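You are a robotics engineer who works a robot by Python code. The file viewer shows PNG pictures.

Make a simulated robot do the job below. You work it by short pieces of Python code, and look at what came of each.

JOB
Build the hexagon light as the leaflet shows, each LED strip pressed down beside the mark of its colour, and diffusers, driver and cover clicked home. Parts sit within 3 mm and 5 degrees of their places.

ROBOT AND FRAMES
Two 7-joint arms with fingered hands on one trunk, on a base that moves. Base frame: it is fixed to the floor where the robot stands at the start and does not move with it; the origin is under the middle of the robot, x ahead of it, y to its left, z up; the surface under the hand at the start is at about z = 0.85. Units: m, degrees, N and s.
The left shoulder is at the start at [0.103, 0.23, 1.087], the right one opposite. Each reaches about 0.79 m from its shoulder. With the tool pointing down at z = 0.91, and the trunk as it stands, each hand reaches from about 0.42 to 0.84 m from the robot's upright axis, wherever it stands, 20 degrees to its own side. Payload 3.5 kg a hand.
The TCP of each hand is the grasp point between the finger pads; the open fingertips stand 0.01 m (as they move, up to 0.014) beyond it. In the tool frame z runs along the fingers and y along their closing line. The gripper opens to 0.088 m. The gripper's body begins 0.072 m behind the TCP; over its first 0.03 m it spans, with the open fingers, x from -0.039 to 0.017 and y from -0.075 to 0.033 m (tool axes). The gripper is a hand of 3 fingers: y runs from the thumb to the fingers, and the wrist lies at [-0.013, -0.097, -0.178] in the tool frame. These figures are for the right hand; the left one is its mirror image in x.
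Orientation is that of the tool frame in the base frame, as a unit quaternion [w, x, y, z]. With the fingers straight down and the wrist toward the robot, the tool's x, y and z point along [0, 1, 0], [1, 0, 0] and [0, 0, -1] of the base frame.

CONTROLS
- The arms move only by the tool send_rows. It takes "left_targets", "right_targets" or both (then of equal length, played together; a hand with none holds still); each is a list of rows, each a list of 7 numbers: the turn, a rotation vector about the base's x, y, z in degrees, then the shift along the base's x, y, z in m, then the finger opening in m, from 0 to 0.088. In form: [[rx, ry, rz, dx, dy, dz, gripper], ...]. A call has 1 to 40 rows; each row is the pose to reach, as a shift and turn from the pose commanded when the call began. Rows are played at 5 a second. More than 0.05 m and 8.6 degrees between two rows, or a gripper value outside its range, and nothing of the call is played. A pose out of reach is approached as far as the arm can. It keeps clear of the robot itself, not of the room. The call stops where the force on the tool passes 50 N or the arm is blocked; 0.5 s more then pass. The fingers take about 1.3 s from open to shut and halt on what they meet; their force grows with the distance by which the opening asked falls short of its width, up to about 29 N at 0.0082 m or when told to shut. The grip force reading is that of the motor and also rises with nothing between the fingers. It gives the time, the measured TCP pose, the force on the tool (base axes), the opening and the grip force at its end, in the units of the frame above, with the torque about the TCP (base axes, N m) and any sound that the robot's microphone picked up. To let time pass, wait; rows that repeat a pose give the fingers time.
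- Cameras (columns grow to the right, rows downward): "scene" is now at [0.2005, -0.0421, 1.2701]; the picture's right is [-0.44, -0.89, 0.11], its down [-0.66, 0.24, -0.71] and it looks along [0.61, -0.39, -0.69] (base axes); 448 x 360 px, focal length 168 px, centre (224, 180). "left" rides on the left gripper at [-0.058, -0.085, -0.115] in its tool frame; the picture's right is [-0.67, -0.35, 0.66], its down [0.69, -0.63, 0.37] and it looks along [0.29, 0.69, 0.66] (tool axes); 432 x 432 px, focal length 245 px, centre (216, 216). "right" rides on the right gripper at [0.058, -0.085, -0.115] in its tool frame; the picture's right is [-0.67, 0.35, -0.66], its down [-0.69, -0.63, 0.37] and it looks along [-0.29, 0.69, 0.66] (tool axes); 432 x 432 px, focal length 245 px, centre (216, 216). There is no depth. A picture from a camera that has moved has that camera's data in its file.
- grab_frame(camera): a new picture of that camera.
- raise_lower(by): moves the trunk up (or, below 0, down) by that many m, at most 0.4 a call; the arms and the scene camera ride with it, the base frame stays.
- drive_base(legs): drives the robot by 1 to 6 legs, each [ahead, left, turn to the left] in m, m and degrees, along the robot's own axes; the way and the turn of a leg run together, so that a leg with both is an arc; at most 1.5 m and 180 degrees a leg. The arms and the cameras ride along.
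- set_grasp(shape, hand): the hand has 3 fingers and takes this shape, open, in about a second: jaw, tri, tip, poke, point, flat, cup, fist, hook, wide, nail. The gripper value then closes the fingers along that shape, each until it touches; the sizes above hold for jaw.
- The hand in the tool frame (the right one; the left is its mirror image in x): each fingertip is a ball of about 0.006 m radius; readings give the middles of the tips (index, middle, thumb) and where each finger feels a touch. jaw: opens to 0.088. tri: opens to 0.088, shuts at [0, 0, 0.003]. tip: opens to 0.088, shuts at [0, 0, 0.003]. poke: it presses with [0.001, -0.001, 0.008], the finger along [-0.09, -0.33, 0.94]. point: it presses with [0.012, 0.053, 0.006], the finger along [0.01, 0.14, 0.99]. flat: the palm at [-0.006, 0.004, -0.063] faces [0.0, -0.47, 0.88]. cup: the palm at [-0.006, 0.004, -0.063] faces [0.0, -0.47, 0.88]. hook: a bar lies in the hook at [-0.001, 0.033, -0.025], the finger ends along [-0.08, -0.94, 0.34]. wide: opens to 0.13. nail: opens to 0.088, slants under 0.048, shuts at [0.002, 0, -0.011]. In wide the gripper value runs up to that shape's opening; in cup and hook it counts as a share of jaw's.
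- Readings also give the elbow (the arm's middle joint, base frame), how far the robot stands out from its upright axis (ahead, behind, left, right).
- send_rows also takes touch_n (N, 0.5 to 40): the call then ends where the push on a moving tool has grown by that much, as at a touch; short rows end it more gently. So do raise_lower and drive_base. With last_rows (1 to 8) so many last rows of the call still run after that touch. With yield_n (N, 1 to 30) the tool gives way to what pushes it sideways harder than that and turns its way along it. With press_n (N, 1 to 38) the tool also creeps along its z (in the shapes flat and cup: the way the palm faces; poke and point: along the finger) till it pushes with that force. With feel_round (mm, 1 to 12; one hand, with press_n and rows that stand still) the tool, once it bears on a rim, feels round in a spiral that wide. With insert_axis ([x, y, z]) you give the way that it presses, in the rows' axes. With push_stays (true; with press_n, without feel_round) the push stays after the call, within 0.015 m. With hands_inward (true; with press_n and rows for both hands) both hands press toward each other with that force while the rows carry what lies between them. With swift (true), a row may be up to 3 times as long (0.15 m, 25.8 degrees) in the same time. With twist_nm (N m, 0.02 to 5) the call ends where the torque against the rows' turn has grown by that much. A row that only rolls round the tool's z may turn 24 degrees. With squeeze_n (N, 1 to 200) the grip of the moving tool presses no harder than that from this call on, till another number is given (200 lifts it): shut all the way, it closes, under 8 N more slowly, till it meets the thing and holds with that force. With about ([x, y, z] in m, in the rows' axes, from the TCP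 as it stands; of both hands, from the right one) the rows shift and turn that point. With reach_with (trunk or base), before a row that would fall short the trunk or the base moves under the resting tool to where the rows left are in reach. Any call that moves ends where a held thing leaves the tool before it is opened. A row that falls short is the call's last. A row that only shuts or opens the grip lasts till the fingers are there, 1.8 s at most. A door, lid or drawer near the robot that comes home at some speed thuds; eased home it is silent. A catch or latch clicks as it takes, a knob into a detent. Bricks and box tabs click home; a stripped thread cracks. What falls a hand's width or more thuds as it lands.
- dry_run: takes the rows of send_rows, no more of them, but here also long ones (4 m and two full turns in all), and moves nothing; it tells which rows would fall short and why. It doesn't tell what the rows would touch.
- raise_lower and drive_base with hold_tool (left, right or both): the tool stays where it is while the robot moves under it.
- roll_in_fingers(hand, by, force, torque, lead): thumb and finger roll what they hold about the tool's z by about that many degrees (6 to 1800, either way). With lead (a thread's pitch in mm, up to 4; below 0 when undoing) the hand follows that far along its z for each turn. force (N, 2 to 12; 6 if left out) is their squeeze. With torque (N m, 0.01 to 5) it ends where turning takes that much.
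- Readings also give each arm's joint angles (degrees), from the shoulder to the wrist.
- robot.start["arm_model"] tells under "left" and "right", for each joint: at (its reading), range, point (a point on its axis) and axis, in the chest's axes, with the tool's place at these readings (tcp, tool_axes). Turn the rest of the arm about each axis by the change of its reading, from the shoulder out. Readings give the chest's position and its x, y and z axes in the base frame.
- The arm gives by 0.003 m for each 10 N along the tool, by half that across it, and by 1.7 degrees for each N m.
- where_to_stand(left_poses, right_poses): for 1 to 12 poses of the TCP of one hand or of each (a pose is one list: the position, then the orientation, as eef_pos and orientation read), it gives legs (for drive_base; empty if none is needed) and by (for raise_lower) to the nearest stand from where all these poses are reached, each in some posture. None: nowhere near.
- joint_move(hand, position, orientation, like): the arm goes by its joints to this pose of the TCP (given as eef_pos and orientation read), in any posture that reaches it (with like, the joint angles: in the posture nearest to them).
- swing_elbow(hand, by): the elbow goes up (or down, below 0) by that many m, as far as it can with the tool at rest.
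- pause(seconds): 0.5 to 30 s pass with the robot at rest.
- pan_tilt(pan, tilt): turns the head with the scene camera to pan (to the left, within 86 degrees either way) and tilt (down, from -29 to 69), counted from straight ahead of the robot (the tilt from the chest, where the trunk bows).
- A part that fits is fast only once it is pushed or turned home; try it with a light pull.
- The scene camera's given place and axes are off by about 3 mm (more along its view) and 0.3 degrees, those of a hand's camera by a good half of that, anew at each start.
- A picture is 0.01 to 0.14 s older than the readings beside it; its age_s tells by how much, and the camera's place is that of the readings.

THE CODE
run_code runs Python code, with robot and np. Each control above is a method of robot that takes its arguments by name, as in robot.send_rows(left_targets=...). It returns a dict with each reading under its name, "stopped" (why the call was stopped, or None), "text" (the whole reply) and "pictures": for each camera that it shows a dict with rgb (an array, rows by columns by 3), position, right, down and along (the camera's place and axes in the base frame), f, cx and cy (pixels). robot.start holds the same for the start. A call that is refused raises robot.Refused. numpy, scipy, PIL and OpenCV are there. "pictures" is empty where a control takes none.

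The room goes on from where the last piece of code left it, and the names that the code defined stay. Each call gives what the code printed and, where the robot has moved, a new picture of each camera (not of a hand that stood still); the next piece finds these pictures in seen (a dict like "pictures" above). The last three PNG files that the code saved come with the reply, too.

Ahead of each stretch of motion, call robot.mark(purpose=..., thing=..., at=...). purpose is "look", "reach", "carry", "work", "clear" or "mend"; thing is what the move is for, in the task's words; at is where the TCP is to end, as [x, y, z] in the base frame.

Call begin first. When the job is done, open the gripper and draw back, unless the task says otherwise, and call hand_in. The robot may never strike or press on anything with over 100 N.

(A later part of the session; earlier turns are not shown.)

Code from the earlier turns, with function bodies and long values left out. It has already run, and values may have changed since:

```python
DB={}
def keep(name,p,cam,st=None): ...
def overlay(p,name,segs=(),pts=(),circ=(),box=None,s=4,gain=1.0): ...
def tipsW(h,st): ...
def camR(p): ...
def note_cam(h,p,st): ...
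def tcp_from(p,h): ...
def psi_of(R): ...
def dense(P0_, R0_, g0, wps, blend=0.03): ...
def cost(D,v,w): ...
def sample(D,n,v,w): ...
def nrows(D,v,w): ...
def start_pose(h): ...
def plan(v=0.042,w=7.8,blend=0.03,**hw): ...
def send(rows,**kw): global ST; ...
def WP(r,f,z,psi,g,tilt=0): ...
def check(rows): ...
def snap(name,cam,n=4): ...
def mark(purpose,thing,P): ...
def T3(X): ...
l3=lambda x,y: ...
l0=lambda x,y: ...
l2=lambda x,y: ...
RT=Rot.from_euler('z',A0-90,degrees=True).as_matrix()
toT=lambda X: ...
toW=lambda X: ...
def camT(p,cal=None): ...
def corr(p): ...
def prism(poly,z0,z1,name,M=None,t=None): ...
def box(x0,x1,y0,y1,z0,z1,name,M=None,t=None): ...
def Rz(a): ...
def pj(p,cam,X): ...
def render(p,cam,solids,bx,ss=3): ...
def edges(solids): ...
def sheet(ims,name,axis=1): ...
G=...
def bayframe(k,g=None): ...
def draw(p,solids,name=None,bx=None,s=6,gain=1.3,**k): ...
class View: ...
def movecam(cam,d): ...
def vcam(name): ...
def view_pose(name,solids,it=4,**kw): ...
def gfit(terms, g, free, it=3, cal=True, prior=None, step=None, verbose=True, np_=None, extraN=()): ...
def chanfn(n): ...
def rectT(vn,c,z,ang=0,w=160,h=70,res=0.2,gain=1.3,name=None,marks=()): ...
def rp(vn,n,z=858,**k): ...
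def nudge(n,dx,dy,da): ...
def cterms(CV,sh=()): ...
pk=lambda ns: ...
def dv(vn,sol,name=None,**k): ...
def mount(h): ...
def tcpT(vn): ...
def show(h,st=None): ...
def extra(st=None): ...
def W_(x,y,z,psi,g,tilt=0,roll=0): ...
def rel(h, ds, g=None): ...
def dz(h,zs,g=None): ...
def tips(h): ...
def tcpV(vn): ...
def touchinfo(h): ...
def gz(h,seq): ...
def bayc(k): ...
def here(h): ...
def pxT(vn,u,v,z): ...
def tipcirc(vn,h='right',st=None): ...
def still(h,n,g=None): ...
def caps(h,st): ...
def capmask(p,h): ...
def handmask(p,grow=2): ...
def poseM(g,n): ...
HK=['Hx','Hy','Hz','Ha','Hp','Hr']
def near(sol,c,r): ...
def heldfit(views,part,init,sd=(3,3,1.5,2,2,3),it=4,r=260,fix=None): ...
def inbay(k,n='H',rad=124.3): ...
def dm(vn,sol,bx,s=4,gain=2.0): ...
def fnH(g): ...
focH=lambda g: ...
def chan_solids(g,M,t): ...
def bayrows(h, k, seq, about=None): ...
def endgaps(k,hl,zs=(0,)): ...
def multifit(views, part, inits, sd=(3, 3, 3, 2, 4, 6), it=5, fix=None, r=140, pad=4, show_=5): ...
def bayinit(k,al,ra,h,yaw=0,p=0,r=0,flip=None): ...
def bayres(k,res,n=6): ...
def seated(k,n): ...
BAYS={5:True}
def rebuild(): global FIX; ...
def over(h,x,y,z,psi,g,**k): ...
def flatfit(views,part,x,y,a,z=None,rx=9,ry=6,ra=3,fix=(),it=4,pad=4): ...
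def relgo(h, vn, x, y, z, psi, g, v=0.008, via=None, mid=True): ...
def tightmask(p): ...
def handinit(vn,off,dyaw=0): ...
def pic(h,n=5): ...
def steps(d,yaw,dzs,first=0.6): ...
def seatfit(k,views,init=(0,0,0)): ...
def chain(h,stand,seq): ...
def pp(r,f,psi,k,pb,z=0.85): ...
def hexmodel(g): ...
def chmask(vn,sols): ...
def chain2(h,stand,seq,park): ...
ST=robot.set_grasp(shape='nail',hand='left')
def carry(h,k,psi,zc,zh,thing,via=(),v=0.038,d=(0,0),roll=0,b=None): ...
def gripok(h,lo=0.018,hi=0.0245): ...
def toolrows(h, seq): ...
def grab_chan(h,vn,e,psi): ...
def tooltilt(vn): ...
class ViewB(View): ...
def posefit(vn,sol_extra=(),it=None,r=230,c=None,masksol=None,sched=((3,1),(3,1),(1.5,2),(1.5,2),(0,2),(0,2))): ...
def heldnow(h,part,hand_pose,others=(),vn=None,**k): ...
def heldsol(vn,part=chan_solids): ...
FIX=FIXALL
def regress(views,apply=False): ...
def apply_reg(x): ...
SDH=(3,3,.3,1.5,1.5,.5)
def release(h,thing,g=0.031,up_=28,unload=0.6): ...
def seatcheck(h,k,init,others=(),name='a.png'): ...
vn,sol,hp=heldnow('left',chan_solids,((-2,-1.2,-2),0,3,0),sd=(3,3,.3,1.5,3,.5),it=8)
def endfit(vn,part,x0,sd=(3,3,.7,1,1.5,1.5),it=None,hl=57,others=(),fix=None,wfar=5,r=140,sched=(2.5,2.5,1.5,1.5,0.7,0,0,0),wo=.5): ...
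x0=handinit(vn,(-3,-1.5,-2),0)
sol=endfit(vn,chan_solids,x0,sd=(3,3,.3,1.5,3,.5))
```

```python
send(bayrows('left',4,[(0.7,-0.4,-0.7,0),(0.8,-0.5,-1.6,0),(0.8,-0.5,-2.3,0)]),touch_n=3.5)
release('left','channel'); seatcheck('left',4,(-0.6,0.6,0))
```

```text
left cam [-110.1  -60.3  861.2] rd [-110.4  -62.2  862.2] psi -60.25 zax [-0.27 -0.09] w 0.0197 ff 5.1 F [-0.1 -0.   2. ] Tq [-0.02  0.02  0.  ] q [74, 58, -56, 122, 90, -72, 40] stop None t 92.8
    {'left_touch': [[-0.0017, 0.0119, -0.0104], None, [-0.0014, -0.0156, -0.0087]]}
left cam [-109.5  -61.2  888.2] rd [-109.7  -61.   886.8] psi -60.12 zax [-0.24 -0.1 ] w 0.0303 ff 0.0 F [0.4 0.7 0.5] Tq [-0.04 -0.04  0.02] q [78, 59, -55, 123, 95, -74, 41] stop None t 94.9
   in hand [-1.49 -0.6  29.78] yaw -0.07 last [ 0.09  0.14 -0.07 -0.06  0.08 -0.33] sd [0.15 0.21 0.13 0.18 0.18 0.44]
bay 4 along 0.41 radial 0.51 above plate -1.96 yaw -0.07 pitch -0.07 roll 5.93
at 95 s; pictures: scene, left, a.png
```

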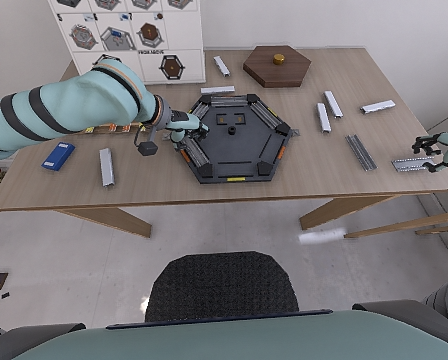

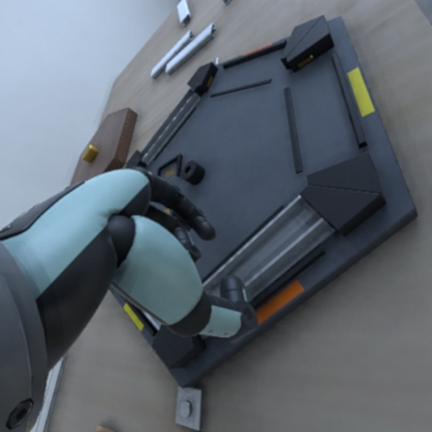

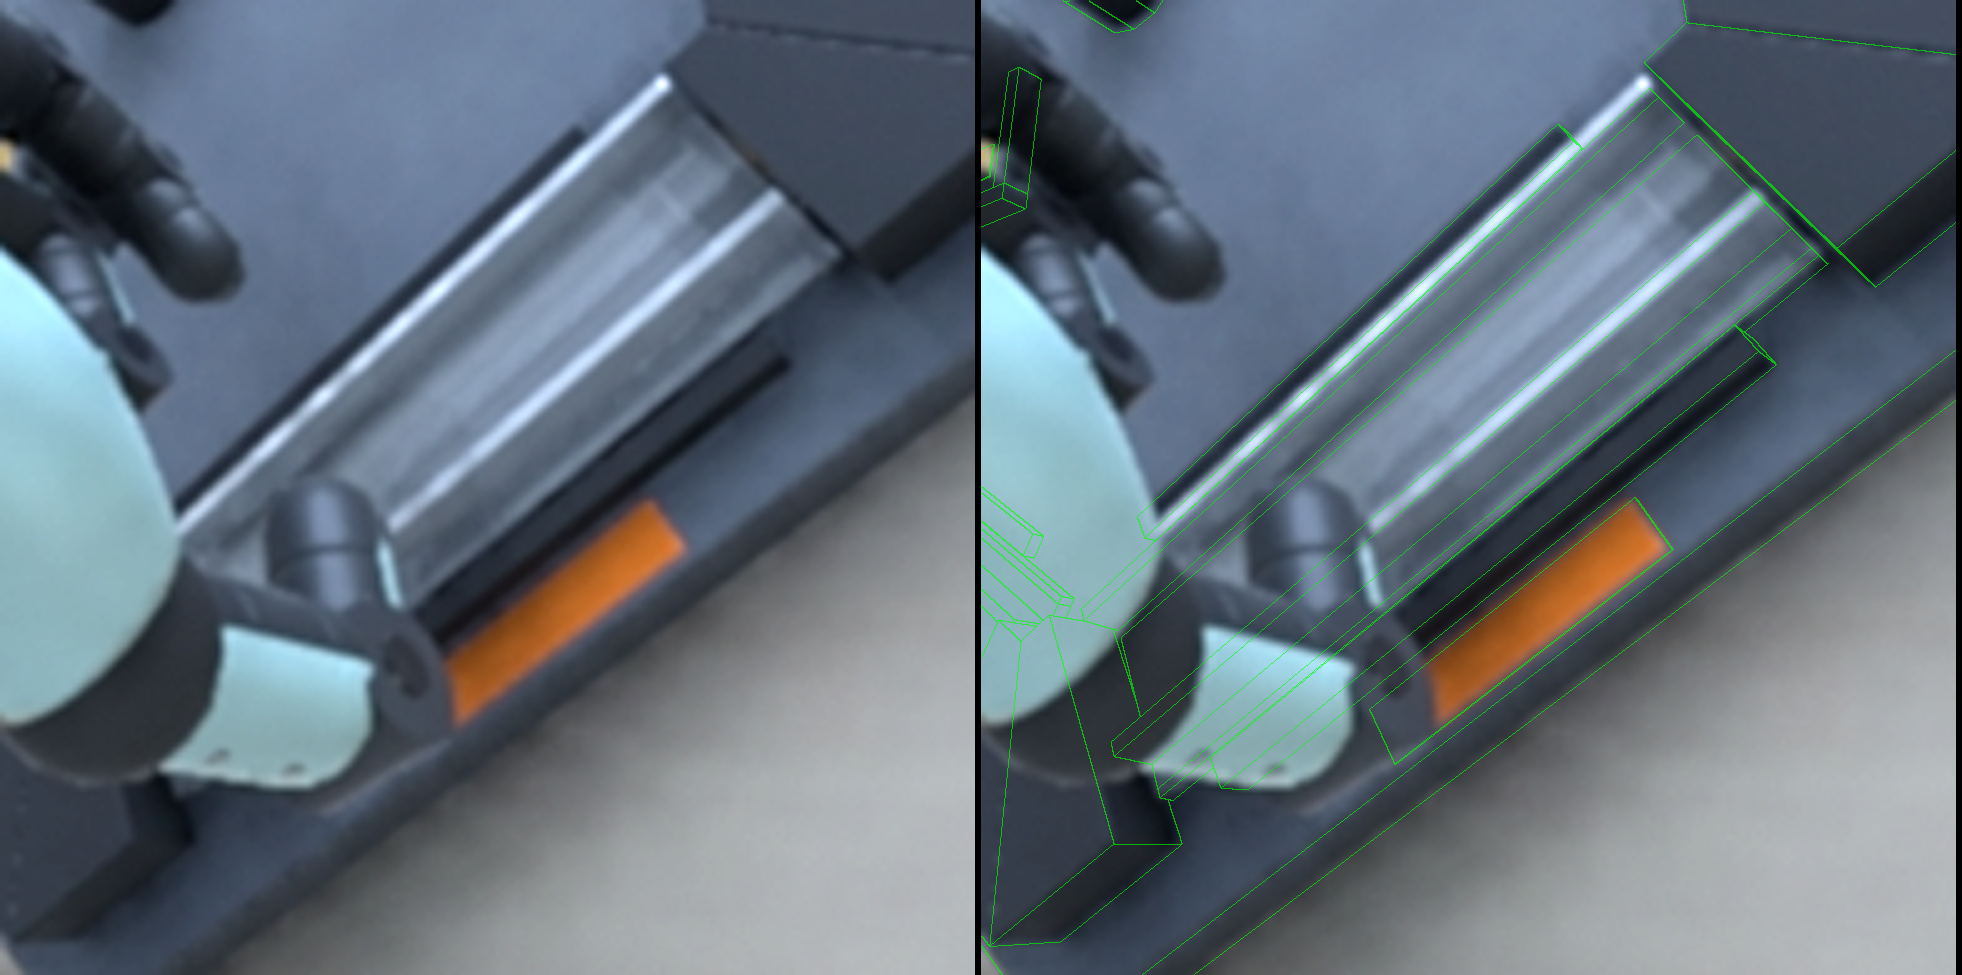

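```python
def hypo(k,views,inits,name='a.png',bx=None,s=5):
    BAYS.pop(k,None); rebuild(); out=[]
    for ra,h_,r_ in inits:
        x0=bayinit(k,0,ra,h_,0,0,r_); sol=endfit(views[0],chan_solids,x0,sd=(3,3,.02,2,.02,.05),others=views[1:],sched=(1.5,1,0.5,0,0,0)); d,da=inbay(k)
        out.append((d,da,sol))
    foc=[s_ for s_ in out[0][2] if s_['name'] in('floor','foot','edge','wall')][-7:]
    for d,da,sol in out:
        c=0
        for vn_ in views:
            v=View(DB[vn_],sol,cam=vcam(vn_),focus=foc,pad=6); lab,K=render(v.p,vcam(vn_),sol,v.bx,3); v.colours(lab,K); c+=np.log1p((v.r**2).sum(1)/15**2).sum()
        print('   cost %.0f'%c)
    sheet([dv(views[0],o[2],s=s,gain=1.7,bx=bx) for o in out],name); return out
vS=pic('scene'); posefit(vS,c=np.array([0,0,860.]))
out=hypo(4,['L42'],[(0.3,0,0),(-1.5,1.25,-4.2)],bx=(167,180,352,365))
```

```text
in hand [-1.63  0.12 27.82] yaw -0.16 last [-0.  0.  0. -0. -0. -0.] sd [0.1  0.16 0.02 0.09 0.02 0.05]
bay 4 along 0.27 radial -0.21 above plate 0.00 yaw -0.15 pitch -0.00 roll -0.01
   in hand [-1.63  0.01 26.57] yaw 0.09 last [-0.01  0.01  0.    0.01  0.    0.  ] sd [0.09 0.12 0.02 0.11 0.02 0.05]
bay 4 along 0.26 radial -0.11 above plate 1.25 yaw 0.09 pitch -0.00 roll -4.18
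   cost 1904
   cost 2841
at 95 s; pictures: a.png
```

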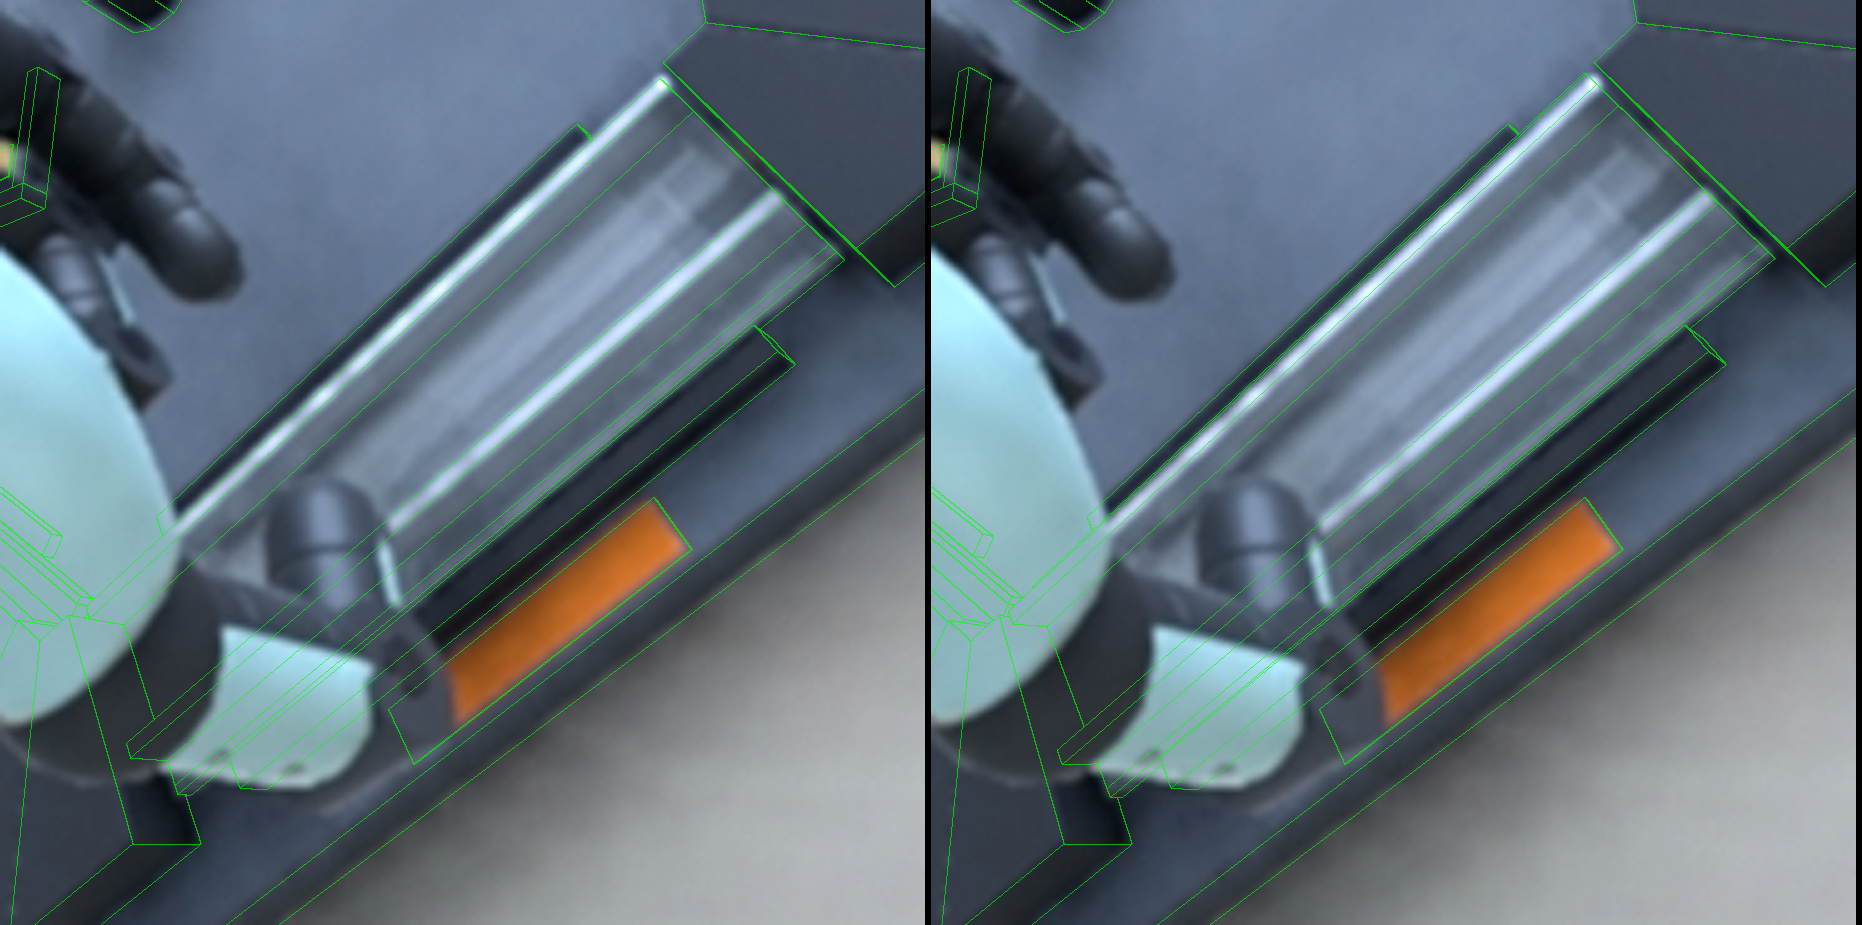

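```python
def seatcheck(h,k,init,name='a.png'):
    vn=pic(h); gg=dict(G); x0=bayinit(k,init[0],init[1],0,init[2]); gg.update(zip(HK,x0)); s0=chan_solids(gg,*poseM(gg,'H')); BAYS.pop(k,None); rebuild(); posefit(vn,s0)
    sol=endfit(vn,chan_solids,x0,sd=(3,3,.02,2,.02,.05),sched=(2,1.5,1,0.5,0,0,0)); d,da=inbay(k)
    n='b%d'%k; G[n+'x'],G[n+'y'],G[n+'a']=d[0],d[1],da; BAYS[k]=True; rebuild()
    bx=(70,180,265,375) if h=='right' else (167,180,362,375)
    sheet([dv(vn,sol,s=5,gain=1.7,bx=bx,plain=True),dv(vn,sol,s=5,gain=1.7,bx=bx)],name); return vn
d,da,_=out[0]; G.update(b4x=d[0],b4y=d[1],b4a=da); BAYS[4]=True; rebuild()
P,a=here('left')
rows=plan(left=[W_(P[0]-40,P[1]+20,900,-66,0.031),over('left',-308.5,68.5,900,-90,0.029),over('left',-308.5,68.5,886,-90,0.029)],blend=0.02)
o=check(rows)
if 'every row' in o['text']:
    mark('reach','orange LED strip',toW([-308.5,68.5,886])); send(rows)
    vR=pic('right'); e4,s4=flatfit([vR],chan_solids,G['c4x'],G['c4y'],G['c4a'],rx=6,ry=4,ra=2); print(tcpV(vR)[0])
    dv(vR,s4,'b.png',s=4)
    mark('reach','channel',toW([e4[0],e4[1],847]))
    grab_chan('right',vR,e4,e4[2]); print(ST['right_fingertips'])
    if gripok('right',hi=0.0235) and carry('right',3,0,889,877.5,'channel',via=[W_(260,-45,890,12,0)],d=(0.5,-0.3)):
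        vn,sol,hp=heldnow('right',chan_solids,((1.7,-.8,-2.2),0,0,0),sd=SDH); d,da=inbay(3); endgaps(3,57)
        dv(vn,sol,'a.png',s=3,gain=1.5,bx=(0,100,332,432));
```

```text
8 rows; every row is in reach
left cam [-306.4   68.8  885.5] rd [-307.3   69.5  886.5] psi -89.80 zax [ 0.25 -0.4 ] w 0.0292 ff 0.0 F [-0.1  0.4  0.3] Tq [-0.   -0.04 -0.01] q [75, 60, -45, 69, 144, -102, -36] stop None t 97.1
fit [ 493.95 -124.79    3.24] last [-0.01 -0.   -0.  ] rms [4.5]
[ 493.6512 -120.4083  865.92  ]
right cam [ 494.6 -124.6  848.7] rd [ 494.7 -123.8  847.8] psi 3.55 zax [ 0.2  -0.07] w 0.025 ff 0.2 F [-1.6  0.3 -0.1] Tq [-0.02 -0.02 -0.02] q [78, 126, -98, 110, 126, -24, -13] stop None t 99.1
right cam [ 494.5 -122.9  847.3] rd [ 493.6 -123.   847.3] psi 3.40 zax [0.13 0.2 ] w 0.0218 ff 5.3 F [ 1.1 -0.3  3.6] Tq [-0.02  0.04  0.  ] q [78, 125, -98, 110, 126, -23, -13] stop None t 100.4
    {'left_mean force': [-0.02, -0.05, 0.15], 'right_mean force': [0.22, -0.61, 3.52], 'right_touch': [[0.0026, 0.0116, -0.008], None, [0.001, -0.014, -0.009]]}
[[0.0014, 0.0159, -0.0114], [-0.0066, -0.0033, -0.0398], [0.0013, -0.0179, -0.0124]]
20 rows; every row is in reach
right cam [   1.5 -126.8  874.6] rd [   0.  -128.2  875.6] psi 0.10 zax [-0.02 -0.13] w 0.0205 ff 5.6 F [-0.2  0.   0.4] Tq [-0.01  0.03  0.01] q [103, 46, -83, 139, 94, -118, 156] stop None t 105.6
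    {'right_touch': [[0.0017, 0.0128, -0.0116], None, [0.001, -0.0124, -0.012]]}
   in hand [ 1.53 -0.4  -1.84] yaw -0.29 last [-0.04  0.07 -0.04 -0.08 -0.14  0.09] sd [0.16 0.17 0.18 0.21 0.3  0.35]
   R45 [] tcp [   1.54 -127.53  875.51] nuis [ 0.81  0.07 -0.99 -0.04 -0.12  0.13] last [-0.07 -0.03 -0.03 -0.    0.01  0.  ]
bay 3 along -1.38 radial 2.49 above plate 16.51 yaw -0.06 pitch 0.81 roll -0.33
   ends (along,radial,height): [[55.61, 2.43, 17.32], [-58.38, 2.54, 15.71]]
at 106 s; pictures: scene, right, left, b.png, a.png
```

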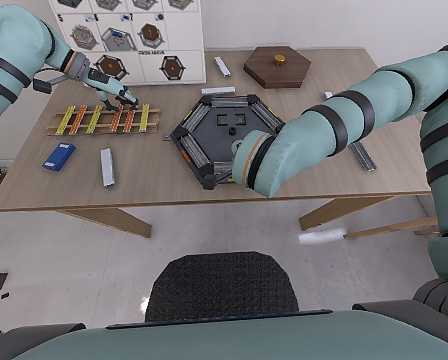

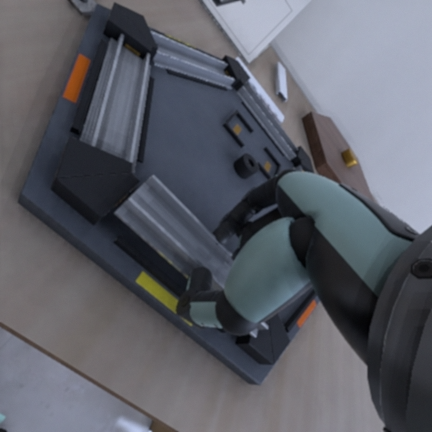

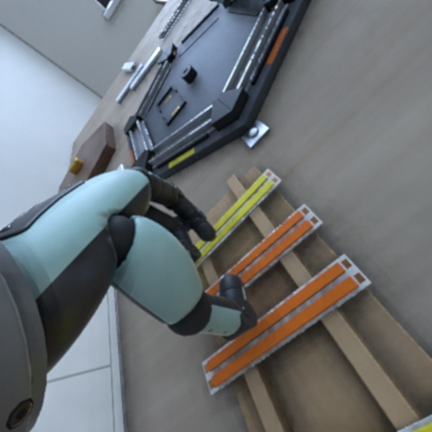

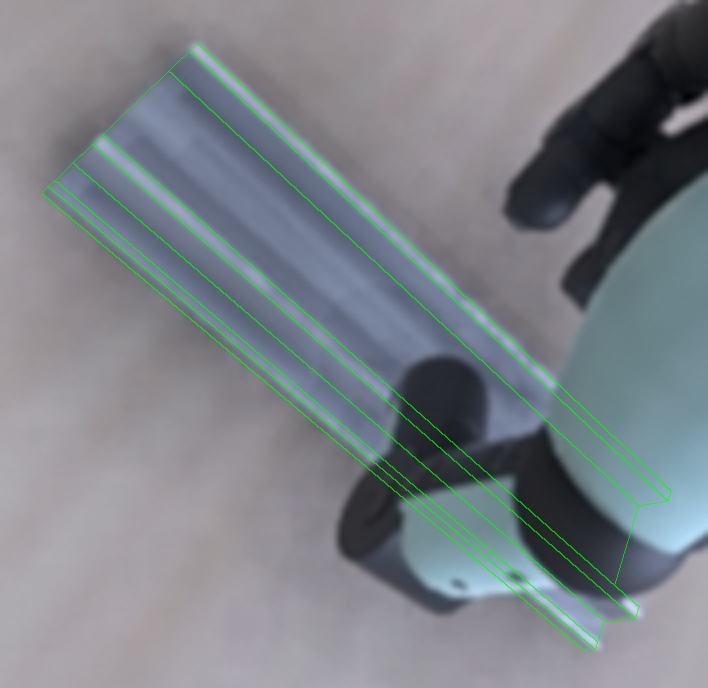

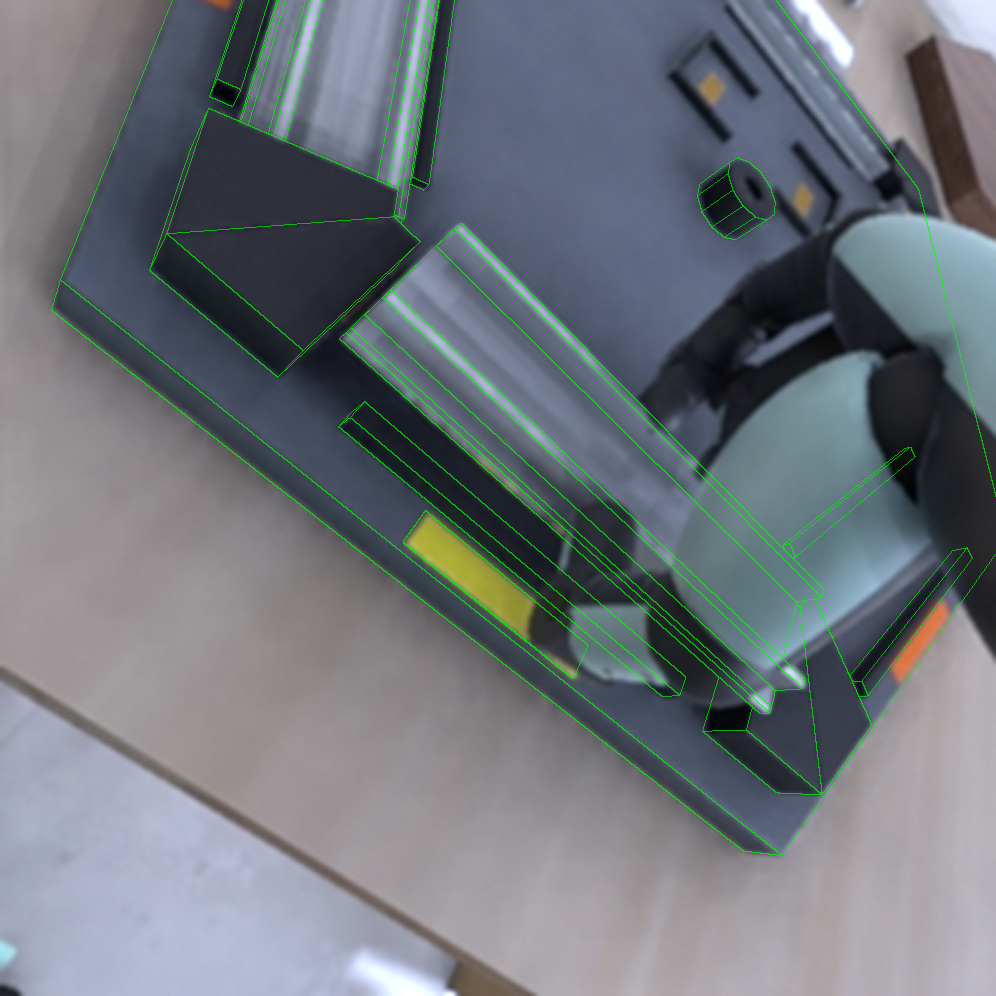

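```python
def insert_chan(h,k,d,da,ns):
    # ns: sign of the bay's along axis at the camera's end
    a0=-0.6*ns-d[0]; a1=1.55*ns-d[0]; a2=0.75*ns-d[0]; r=0.3-d[1]; z=lambda hh:hh-d[2]
    seq=[(a0*.7,r*.7,min(0,z(15.5))*.5,-da*.7),(a0,r,z(14),-da),(a0,r,z(12),-da),((a0+a1)/2,r,z(11.6),-da),(a1,r,z(11.4),-da),(a1,r,z(9.8),-da),(a2,r,z(8),-da),(a2,r,z(6.8),-da)]
    send(bayrows(h,k,seq),touch_n=7)
insert_chan('right',3,d,da,1)
vn,sol,hp=heldnow('right',chan_solids,(hp[0],hp[1],0,0),sd=(3,3,.3,1.5,3,.5)); d,da=inbay(3); endgaps(3,57)
sheet([dv(vn,sol,s=5,gain=1.7,bx=(100,160,285,350),plain=True),dv(vn,sol,s=5,gain=1.7,bx=(100,160,285,350))],'a.png');
```

```text
right cam [  -0.7 -124.3  867.1] rd [  -1.6 -123.8  867.7] psi -0.02 zax [ 0.05 -0.1 ] w 0.0205 ff 4.9 F [-1.   0.1 -1.1] Tq [-0.01  0.01 -0.02] q [102, 46, -84, 138, 92, -118, 156] stop None t 107.5
    {'right_touch': [[0.0018, 0.0126, -0.0104], None, [0.0009, -0.012, -0.011]]}
   in hand [ 1.82 -0.92 -1.97] yaw 0.31 last [ 0.05  0.27 -0.15 -0.06 -0.2  -0.04] sd [0.18 0.21 0.21 0.24 0.3  0.38]
   R46 [] tcp [  -0.52 -124.93  866.96] nuis [ 0.48  0.53 -0.21 -0.04 -0.23  0.07] last [ 0.02 -0.02 -0.03 -0.   -0.01  0.01]
bay 3 along 0.97 radial 0.41 above plate 8.10 yaw 0.52 pitch 6.60 roll -0.31
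   ends (along,radial,height): [[57.59, 0.92, 14.65], [-55.65, -0.1, 1.54]]
at 108 s; pictures: scene, right, a.png
```

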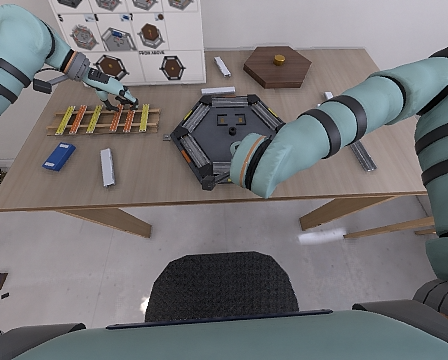

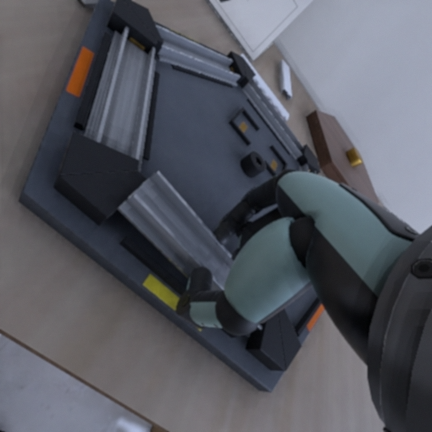

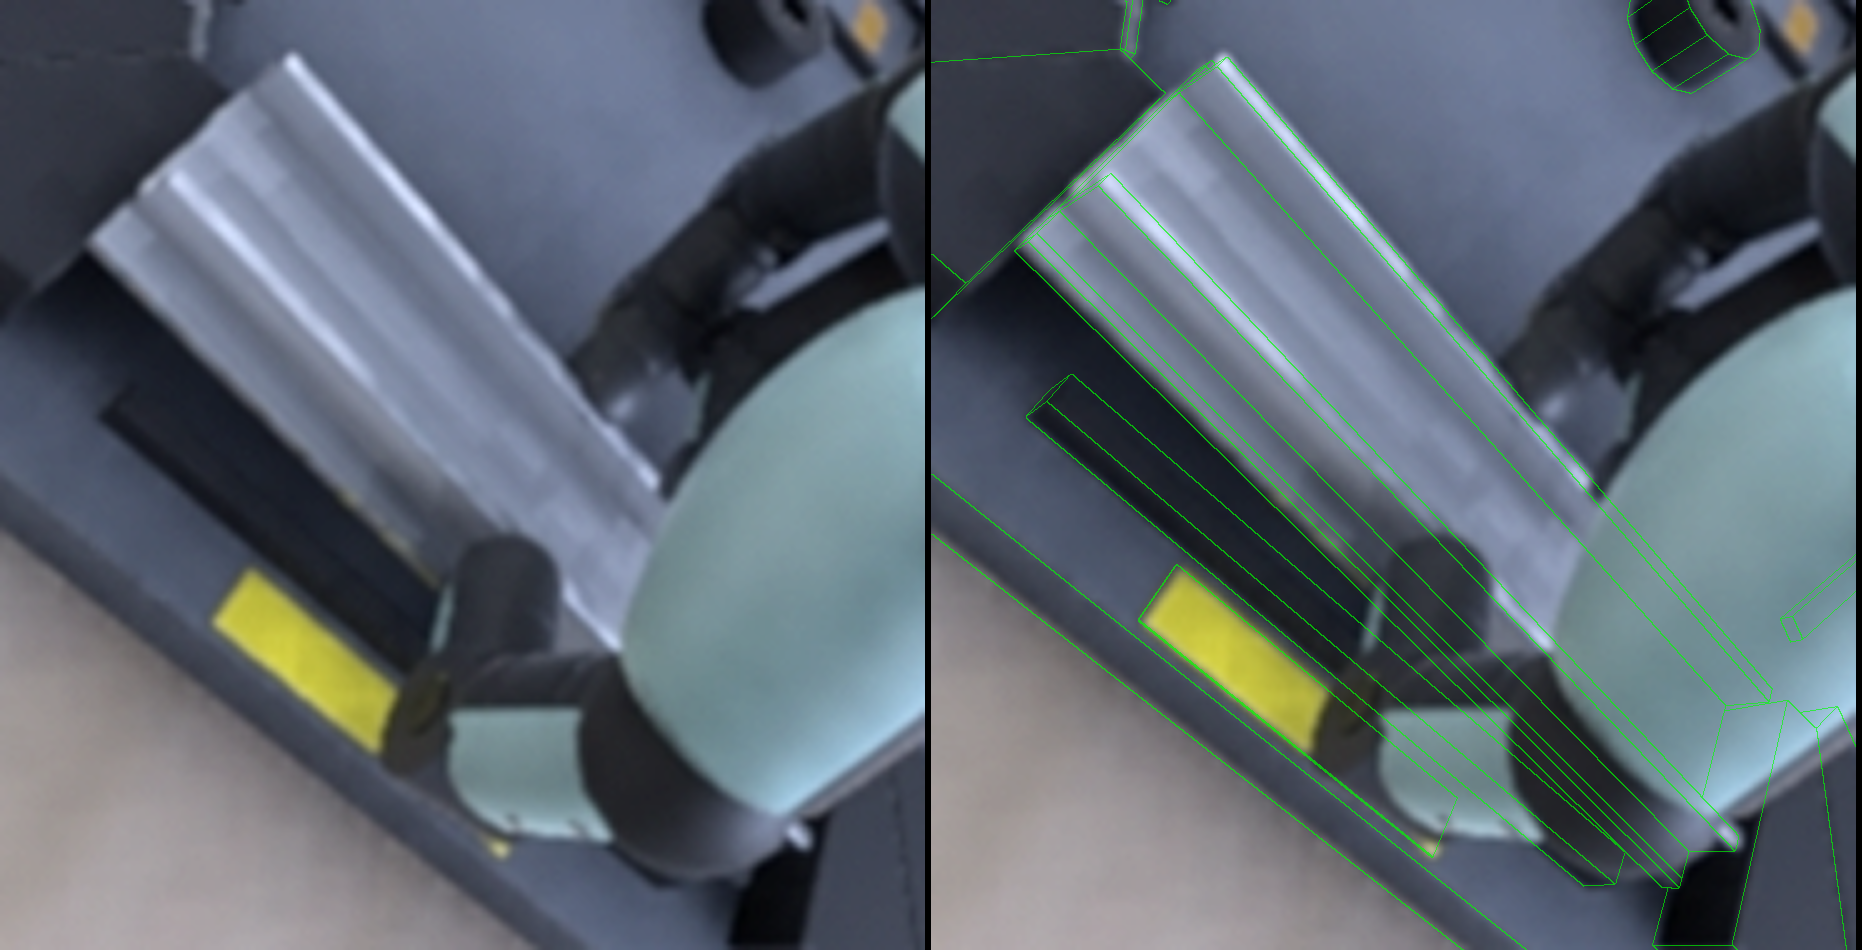

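```python
send(bayrows('right',3,[(-0.9,0,0,-.2),(-1.6,0,0,-.3),(-1.6,0,-1.2,-.3),(-1.4,0,-2.5,-.3),(-1.1,0,-3.7,-.3)]),touch_n=5)
vn,sol,hp=heldnow('right',chan_solids,(hp[0],0,2,0),sd=(3,3,.3,1.5,3,.5)); d,da=inbay(3); endgaps(3,57)
sheet([dv(vn,sol,s=5,gain=1.7,bx=(100,160,285,350),plain=True),dv(vn,sol,s=5,gain=1.7,bx=(100,160,285,350))],'a.png');
```

```text
right cam [   0.4 -125.   863.9] rd [   0.6 -123.6  863.9] psi -0.05 zax [ 0.08 -0.18] w 0.0205 ff 4.4 F [-1.1  0.1  0.1] Tq [-0.02 -0.01  0.01] q [101, 46, -84, 139, 92, -118, 156] stop None t 108.8
    {'right_touch': [[0.0017, 0.0118, -0.0094], None, [0.0006, -0.0122, -0.0109]]}
   in hand [ 1.59 -0.8  -2.04] yaw -0.29 last [-0.06  0.1  -0.08 -0.19 -0.25  0.1 ] sd [0.16 0.17 0.17 0.23 0.32 0.34]
   R47 [] tcp [   0.61 -125.19  864.21] nuis [ 0.75  0.18 -0.21  0.   -0.17  0.06] last [-0.   -0.02 -0.04 -0.01 -0.01  0.01]
bay 3 along -0.39 radial 0.54 above plate 5.42 yaw -0.11 pitch -0.12 roll -0.63
   ends (along,radial,height): [[56.61, 0.43, 5.31], [-57.39, 0.64, 5.54]]
at 109 s; pictures: scene, a.png
```

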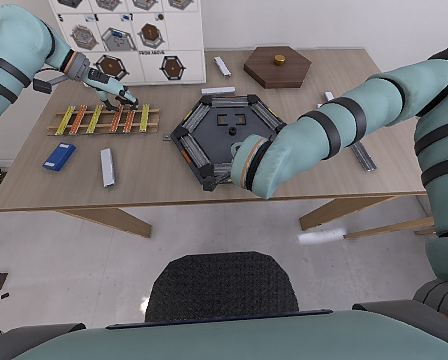

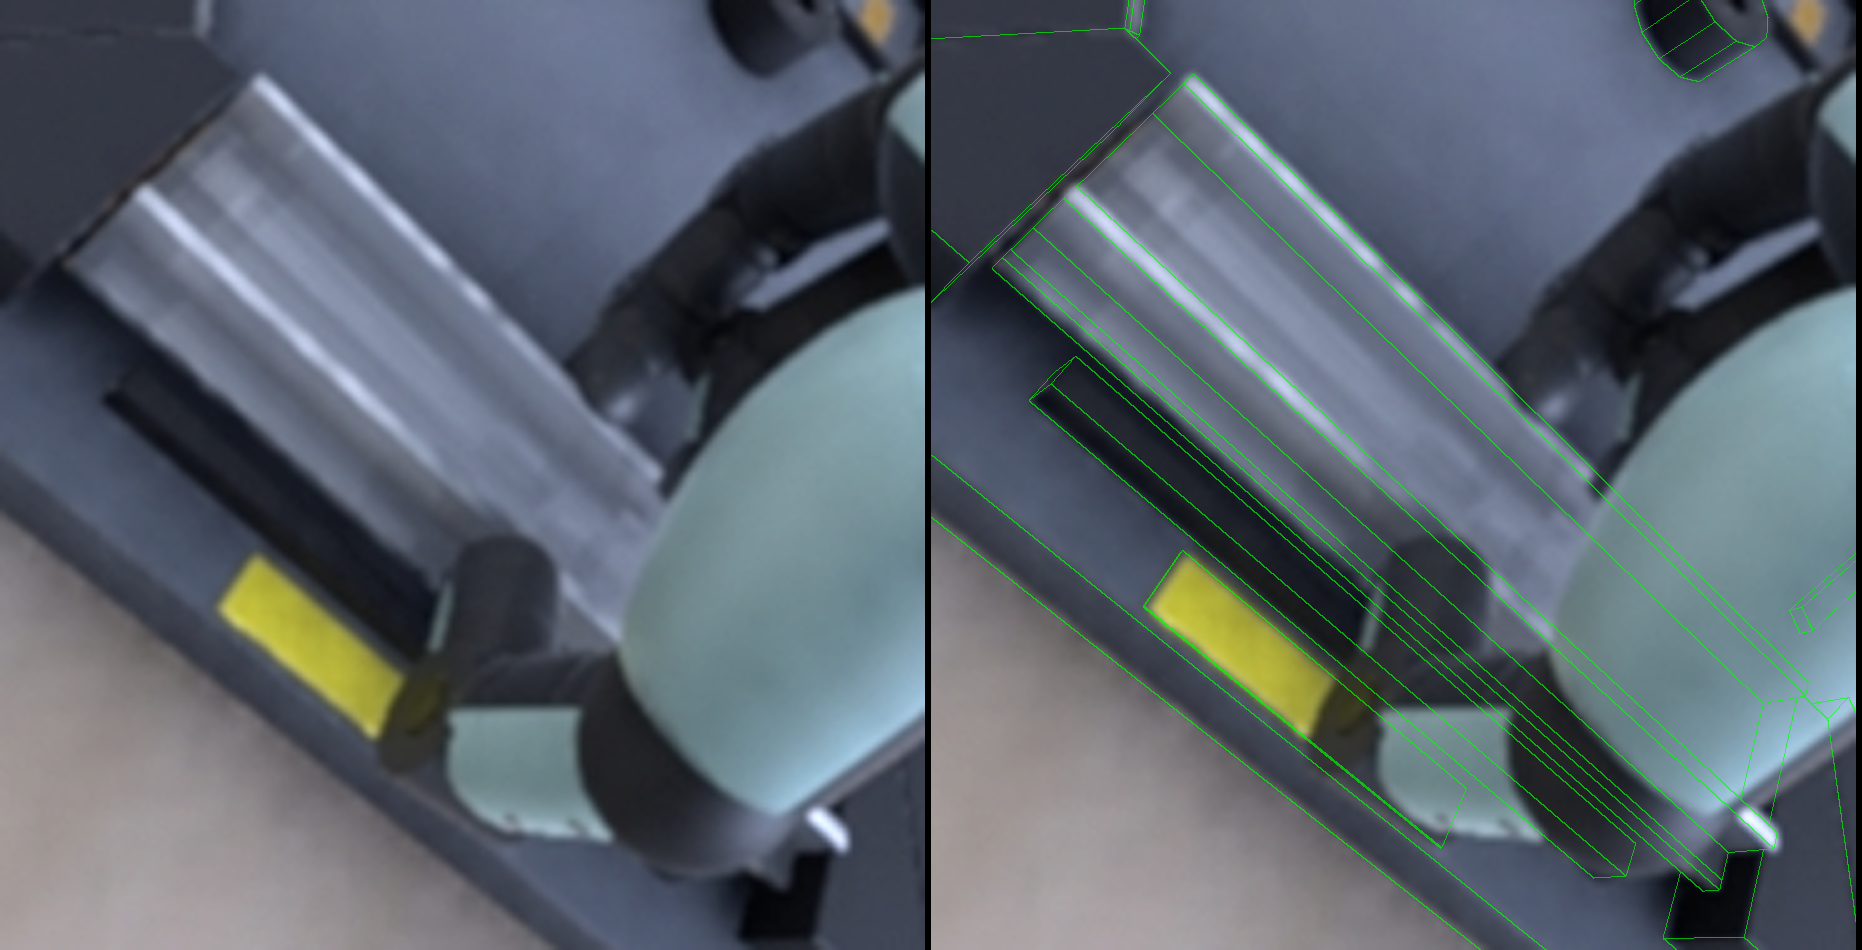

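```python
send(bayrows('right',3,[(0.3,0.1,-1.3,0),(0.3,0.1,-2.5,0),(0.3,0.1,-3.3,0)]),touch_n=3.5)
release('right','channel'); seatcheck('right',3,(0,0.5,0))
```

```text
right cam [  -0.  -125.   861.5] rd [  -1.  -122.8  861.1] psi 0.06 zax [-0.01 -0.18] w 0.0208 ff 5.1 F [-0.7  0.8  1.1] Tq [-0.07 -0.01  0.01] q [101, 46, -84, 138, 91, -118, 156] stop stopped in row 3 (right hand): the force on the tool changed by as much as was asked; the commanded pose now lies on the row's line, as far along as the tool got t 110.1
    {'right_touch': [[0.0016, 0.0115, -0.0096], None, [0.0008, -0.0138, -0.0084]], 'stopped in row 3 (right hand)': "the force on the tool changed by as much as was asked; the commanded pose now lies on the row's line, as far along as the tool got"}
right cam [  -1.5 -124.8  887.5] rd [  -1.5 -124.4  888.9] psi 0.03 zax [-0.01 -0.14] w 0.0306 ff 0.1 F [ 0.3 -0.1 -0.5] Tq [0.04 0.01 0.02] q [105, 47, -82, 139, 97, -117, 155] stop None t 112.4
   in hand [ 0.8  -0.34 27.76] yaw -0.46 last [ 0.01  0.   -0.   -0.   -0.   -0.  ] sd [0.19 0.09 0.02 0.13 0.02 0.05]
bay 3 along -0.14 radial 0.23 above plate 0.00 yaw -0.25 pitch 0.00 roll -0.01
at 112 s; pictures: scene, right, a.png
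```

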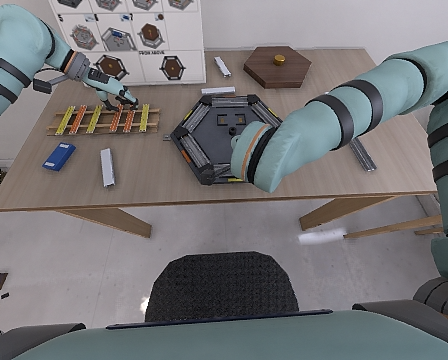

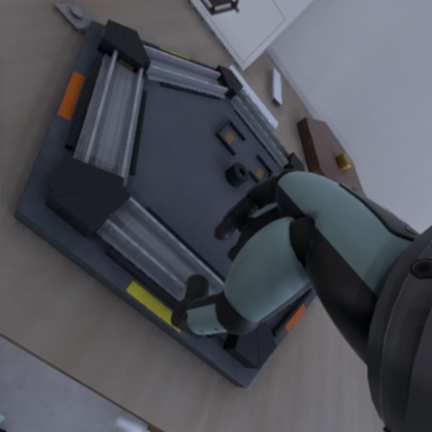

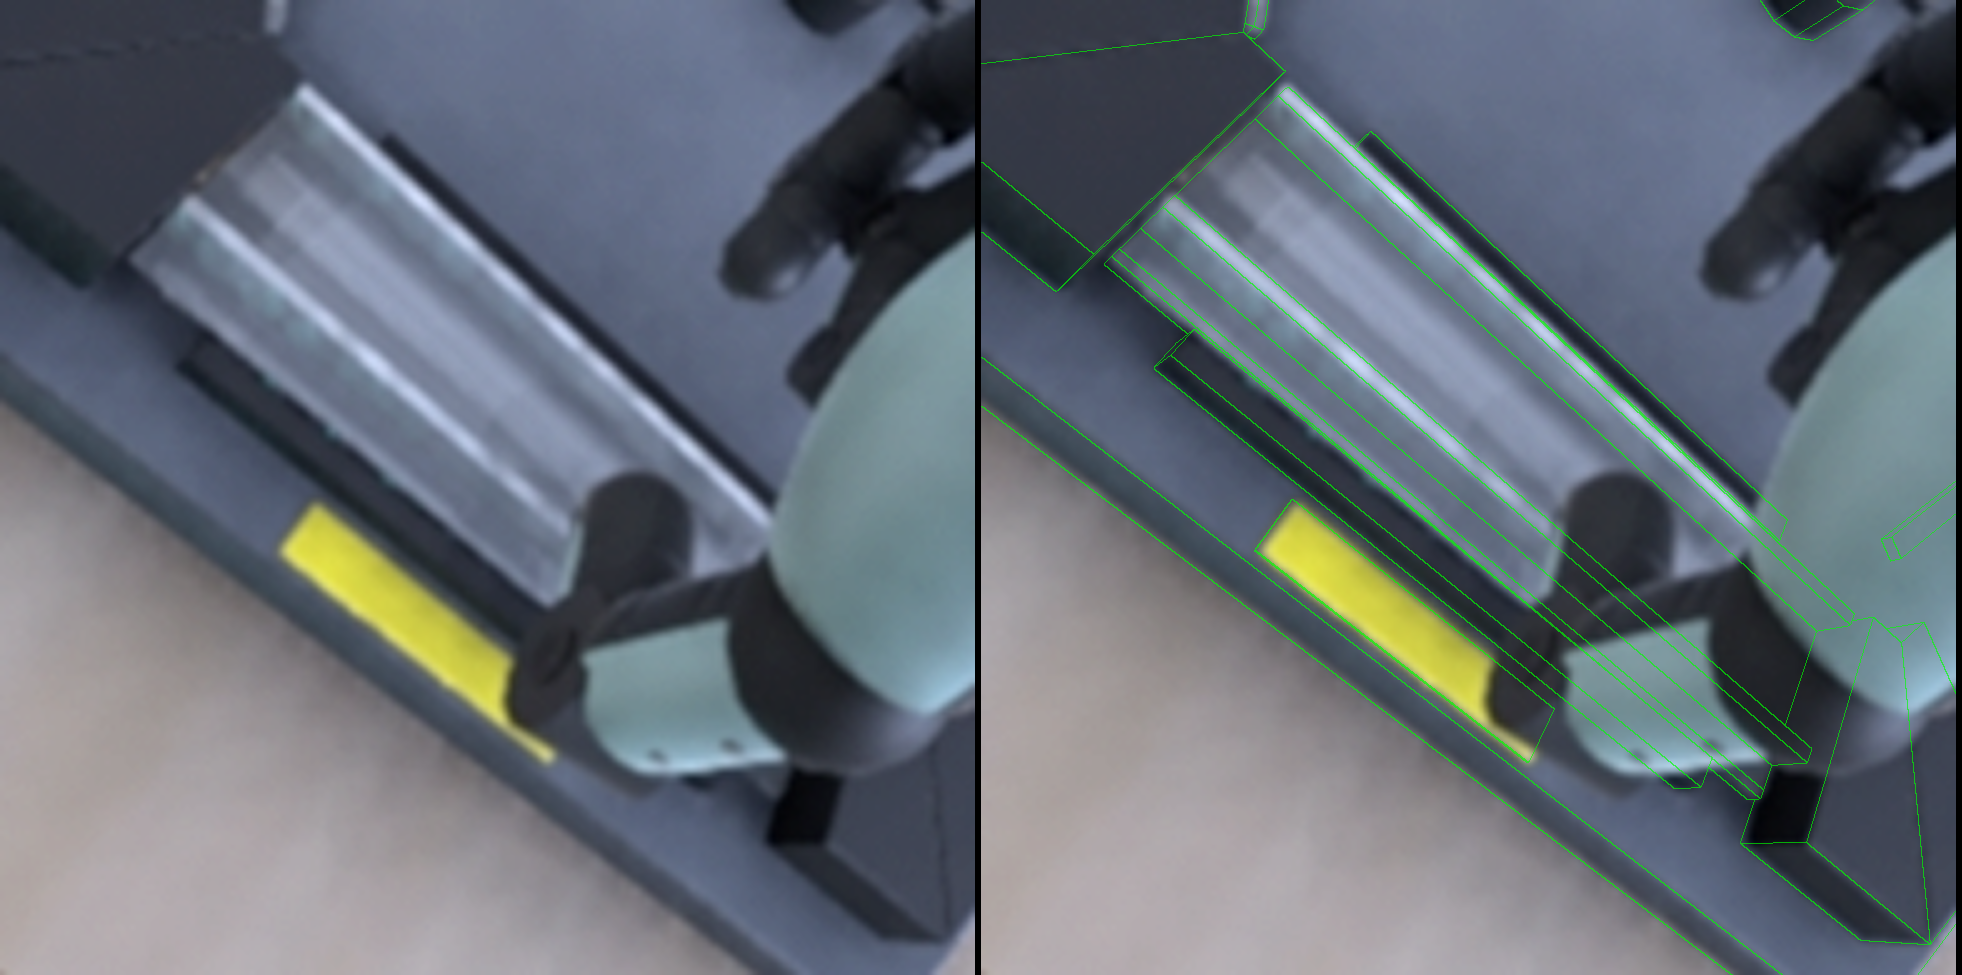

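```python
P,a=here('right')
rows=plan(right=[W_(P[0]+50,P[1]+20,897,15,0.031),W_(200,-60,897,60,0.031),over('right',G['c2x']+1,G['c2y']-1,897,G['c2a'],0.030),over('right',G['c2x']+1,G['c2y']-1,866,G['c2a'],0.029)])
o=check(rows)
if 'every row' in o['text']:
    mark('reach','channel',toW([G['c2x'],G['c2y'],847])); send(rows)
    vR=pic('right'); e2,s2=flatfit([vR],chan_solids,G['c2x']+1,G['c2y']-1,G['c2a'],rx=6,ry=4,ra=2); print(tcpV(vR)[0])
    dv(vR,s2,'b.png',s=4)
    grab_chan('right',vR,e2,e2[2]); print(ST['right_fingertips'])
    if gripok('right',hi=0.0235) and carry('right',2,60,889,878,'channel',d=(0.5,0.3)):
        vn,sol,hp=heldnow('right',chan_solids,((1.7,-.8,-2.0),0,0,0),sd=SDH); d,da=inbay(2); endgaps(2,57)
        dv(vn,sol,'a.png',s=3,gain=1.5,bx=(0,100,332,432));
```

```text
15 rows; every row is in reach
right cam [361.  -77.7 867.1] rd [361.9 -77.9 866.3] psi 96.39 zax [-0.11 -0.04] w 0.0298 ff 0.0 F [-1.1  0.2  0.1] Tq [-0.01 -0.01  0.01] q [50, 95, -43, 90, 164, -96, -64] stop None t 116.5
fit [359.97 -80.64  96.55] last [-0.    0.03 -0.  ] rms [5.6]
[361.0033 -77.7349 867.0717]
right cam [358.2 -79.6 848.9] rd [360.  -79.  848.7] psi 96.87 zax [ 0.34 -0.02] w 0.0246 ff 0.1 F [-0.4 -0.4 -0.3] Tq [ 0.01  0.01 -0.03] q [48, 94, -43, 90, 161, -94, -65] stop None t 118.7
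right cam [359.2 -80.4 846.6] rd [359.3 -79.1 846.8] psi 96.91 zax [ 0.36 -0.11] w 0.022 ff 5.2 F [ 0.  -0.5  1.9] Tq [-0.01  0.01  0.  ] q [48, 94, -43, 90, 161, -94, -66] stop None t 120.0
    {'left_mean force': [0.0, -0.23, -0.06], 'right_mean force': [0.23, 0.15, 2.68], 'right_touch': [[0.0037, 0.0116, -0.0091], None, [0.0003, -0.0134, -0.0112]]}
[[0.0025, 0.0161, -0.0118], [-0.0073, -0.0028, -0.0404], [0.0005, -0.0178, -0.0117]]
13 rows; every row is in reach
right cam [107.6 -62.6 877.5] rd [107.  -59.4 878. ] psi 60.05 zax [0.16 0.17] w 0.0187 ff 4.7 F [-0.3  0.3 -0.5] Tq [-0.02 -0.04  0.  ] q [70, 78, -53, 125, 102, -61, 21] stop None t 122.8
    {'right_touch': [[-0.0007, 0.0111, -0.0061], None, [-0.0011, -0.0129, -0.0053]]}
   in hand [ 0.02  1.11 -2.07] yaw 2.54 last [ 0.03  0.02  0.03 -0.02 -0.03 -0.02] sd [0.22 0.29 0.27 0.46 0.64 0.44]
   R50 [] tcp [106.97 -60.94 877.73] nuis [ 1.3  -0.14  1.07  0.03  0.01  0.03] last [-0.05  0.02 -0.05 -0.01  0.    0.01]
bay 2 along -2.56 radial -2.08 above plate 18.97 yaw 2.79 pitch -6.25 roll -0.30
   ends (along,radial,height): [[54.04, 0.68, 12.76], [-59.15, -4.83, 25.17]]
at 123 s; pictures: scene, right, b.png, a.png
```

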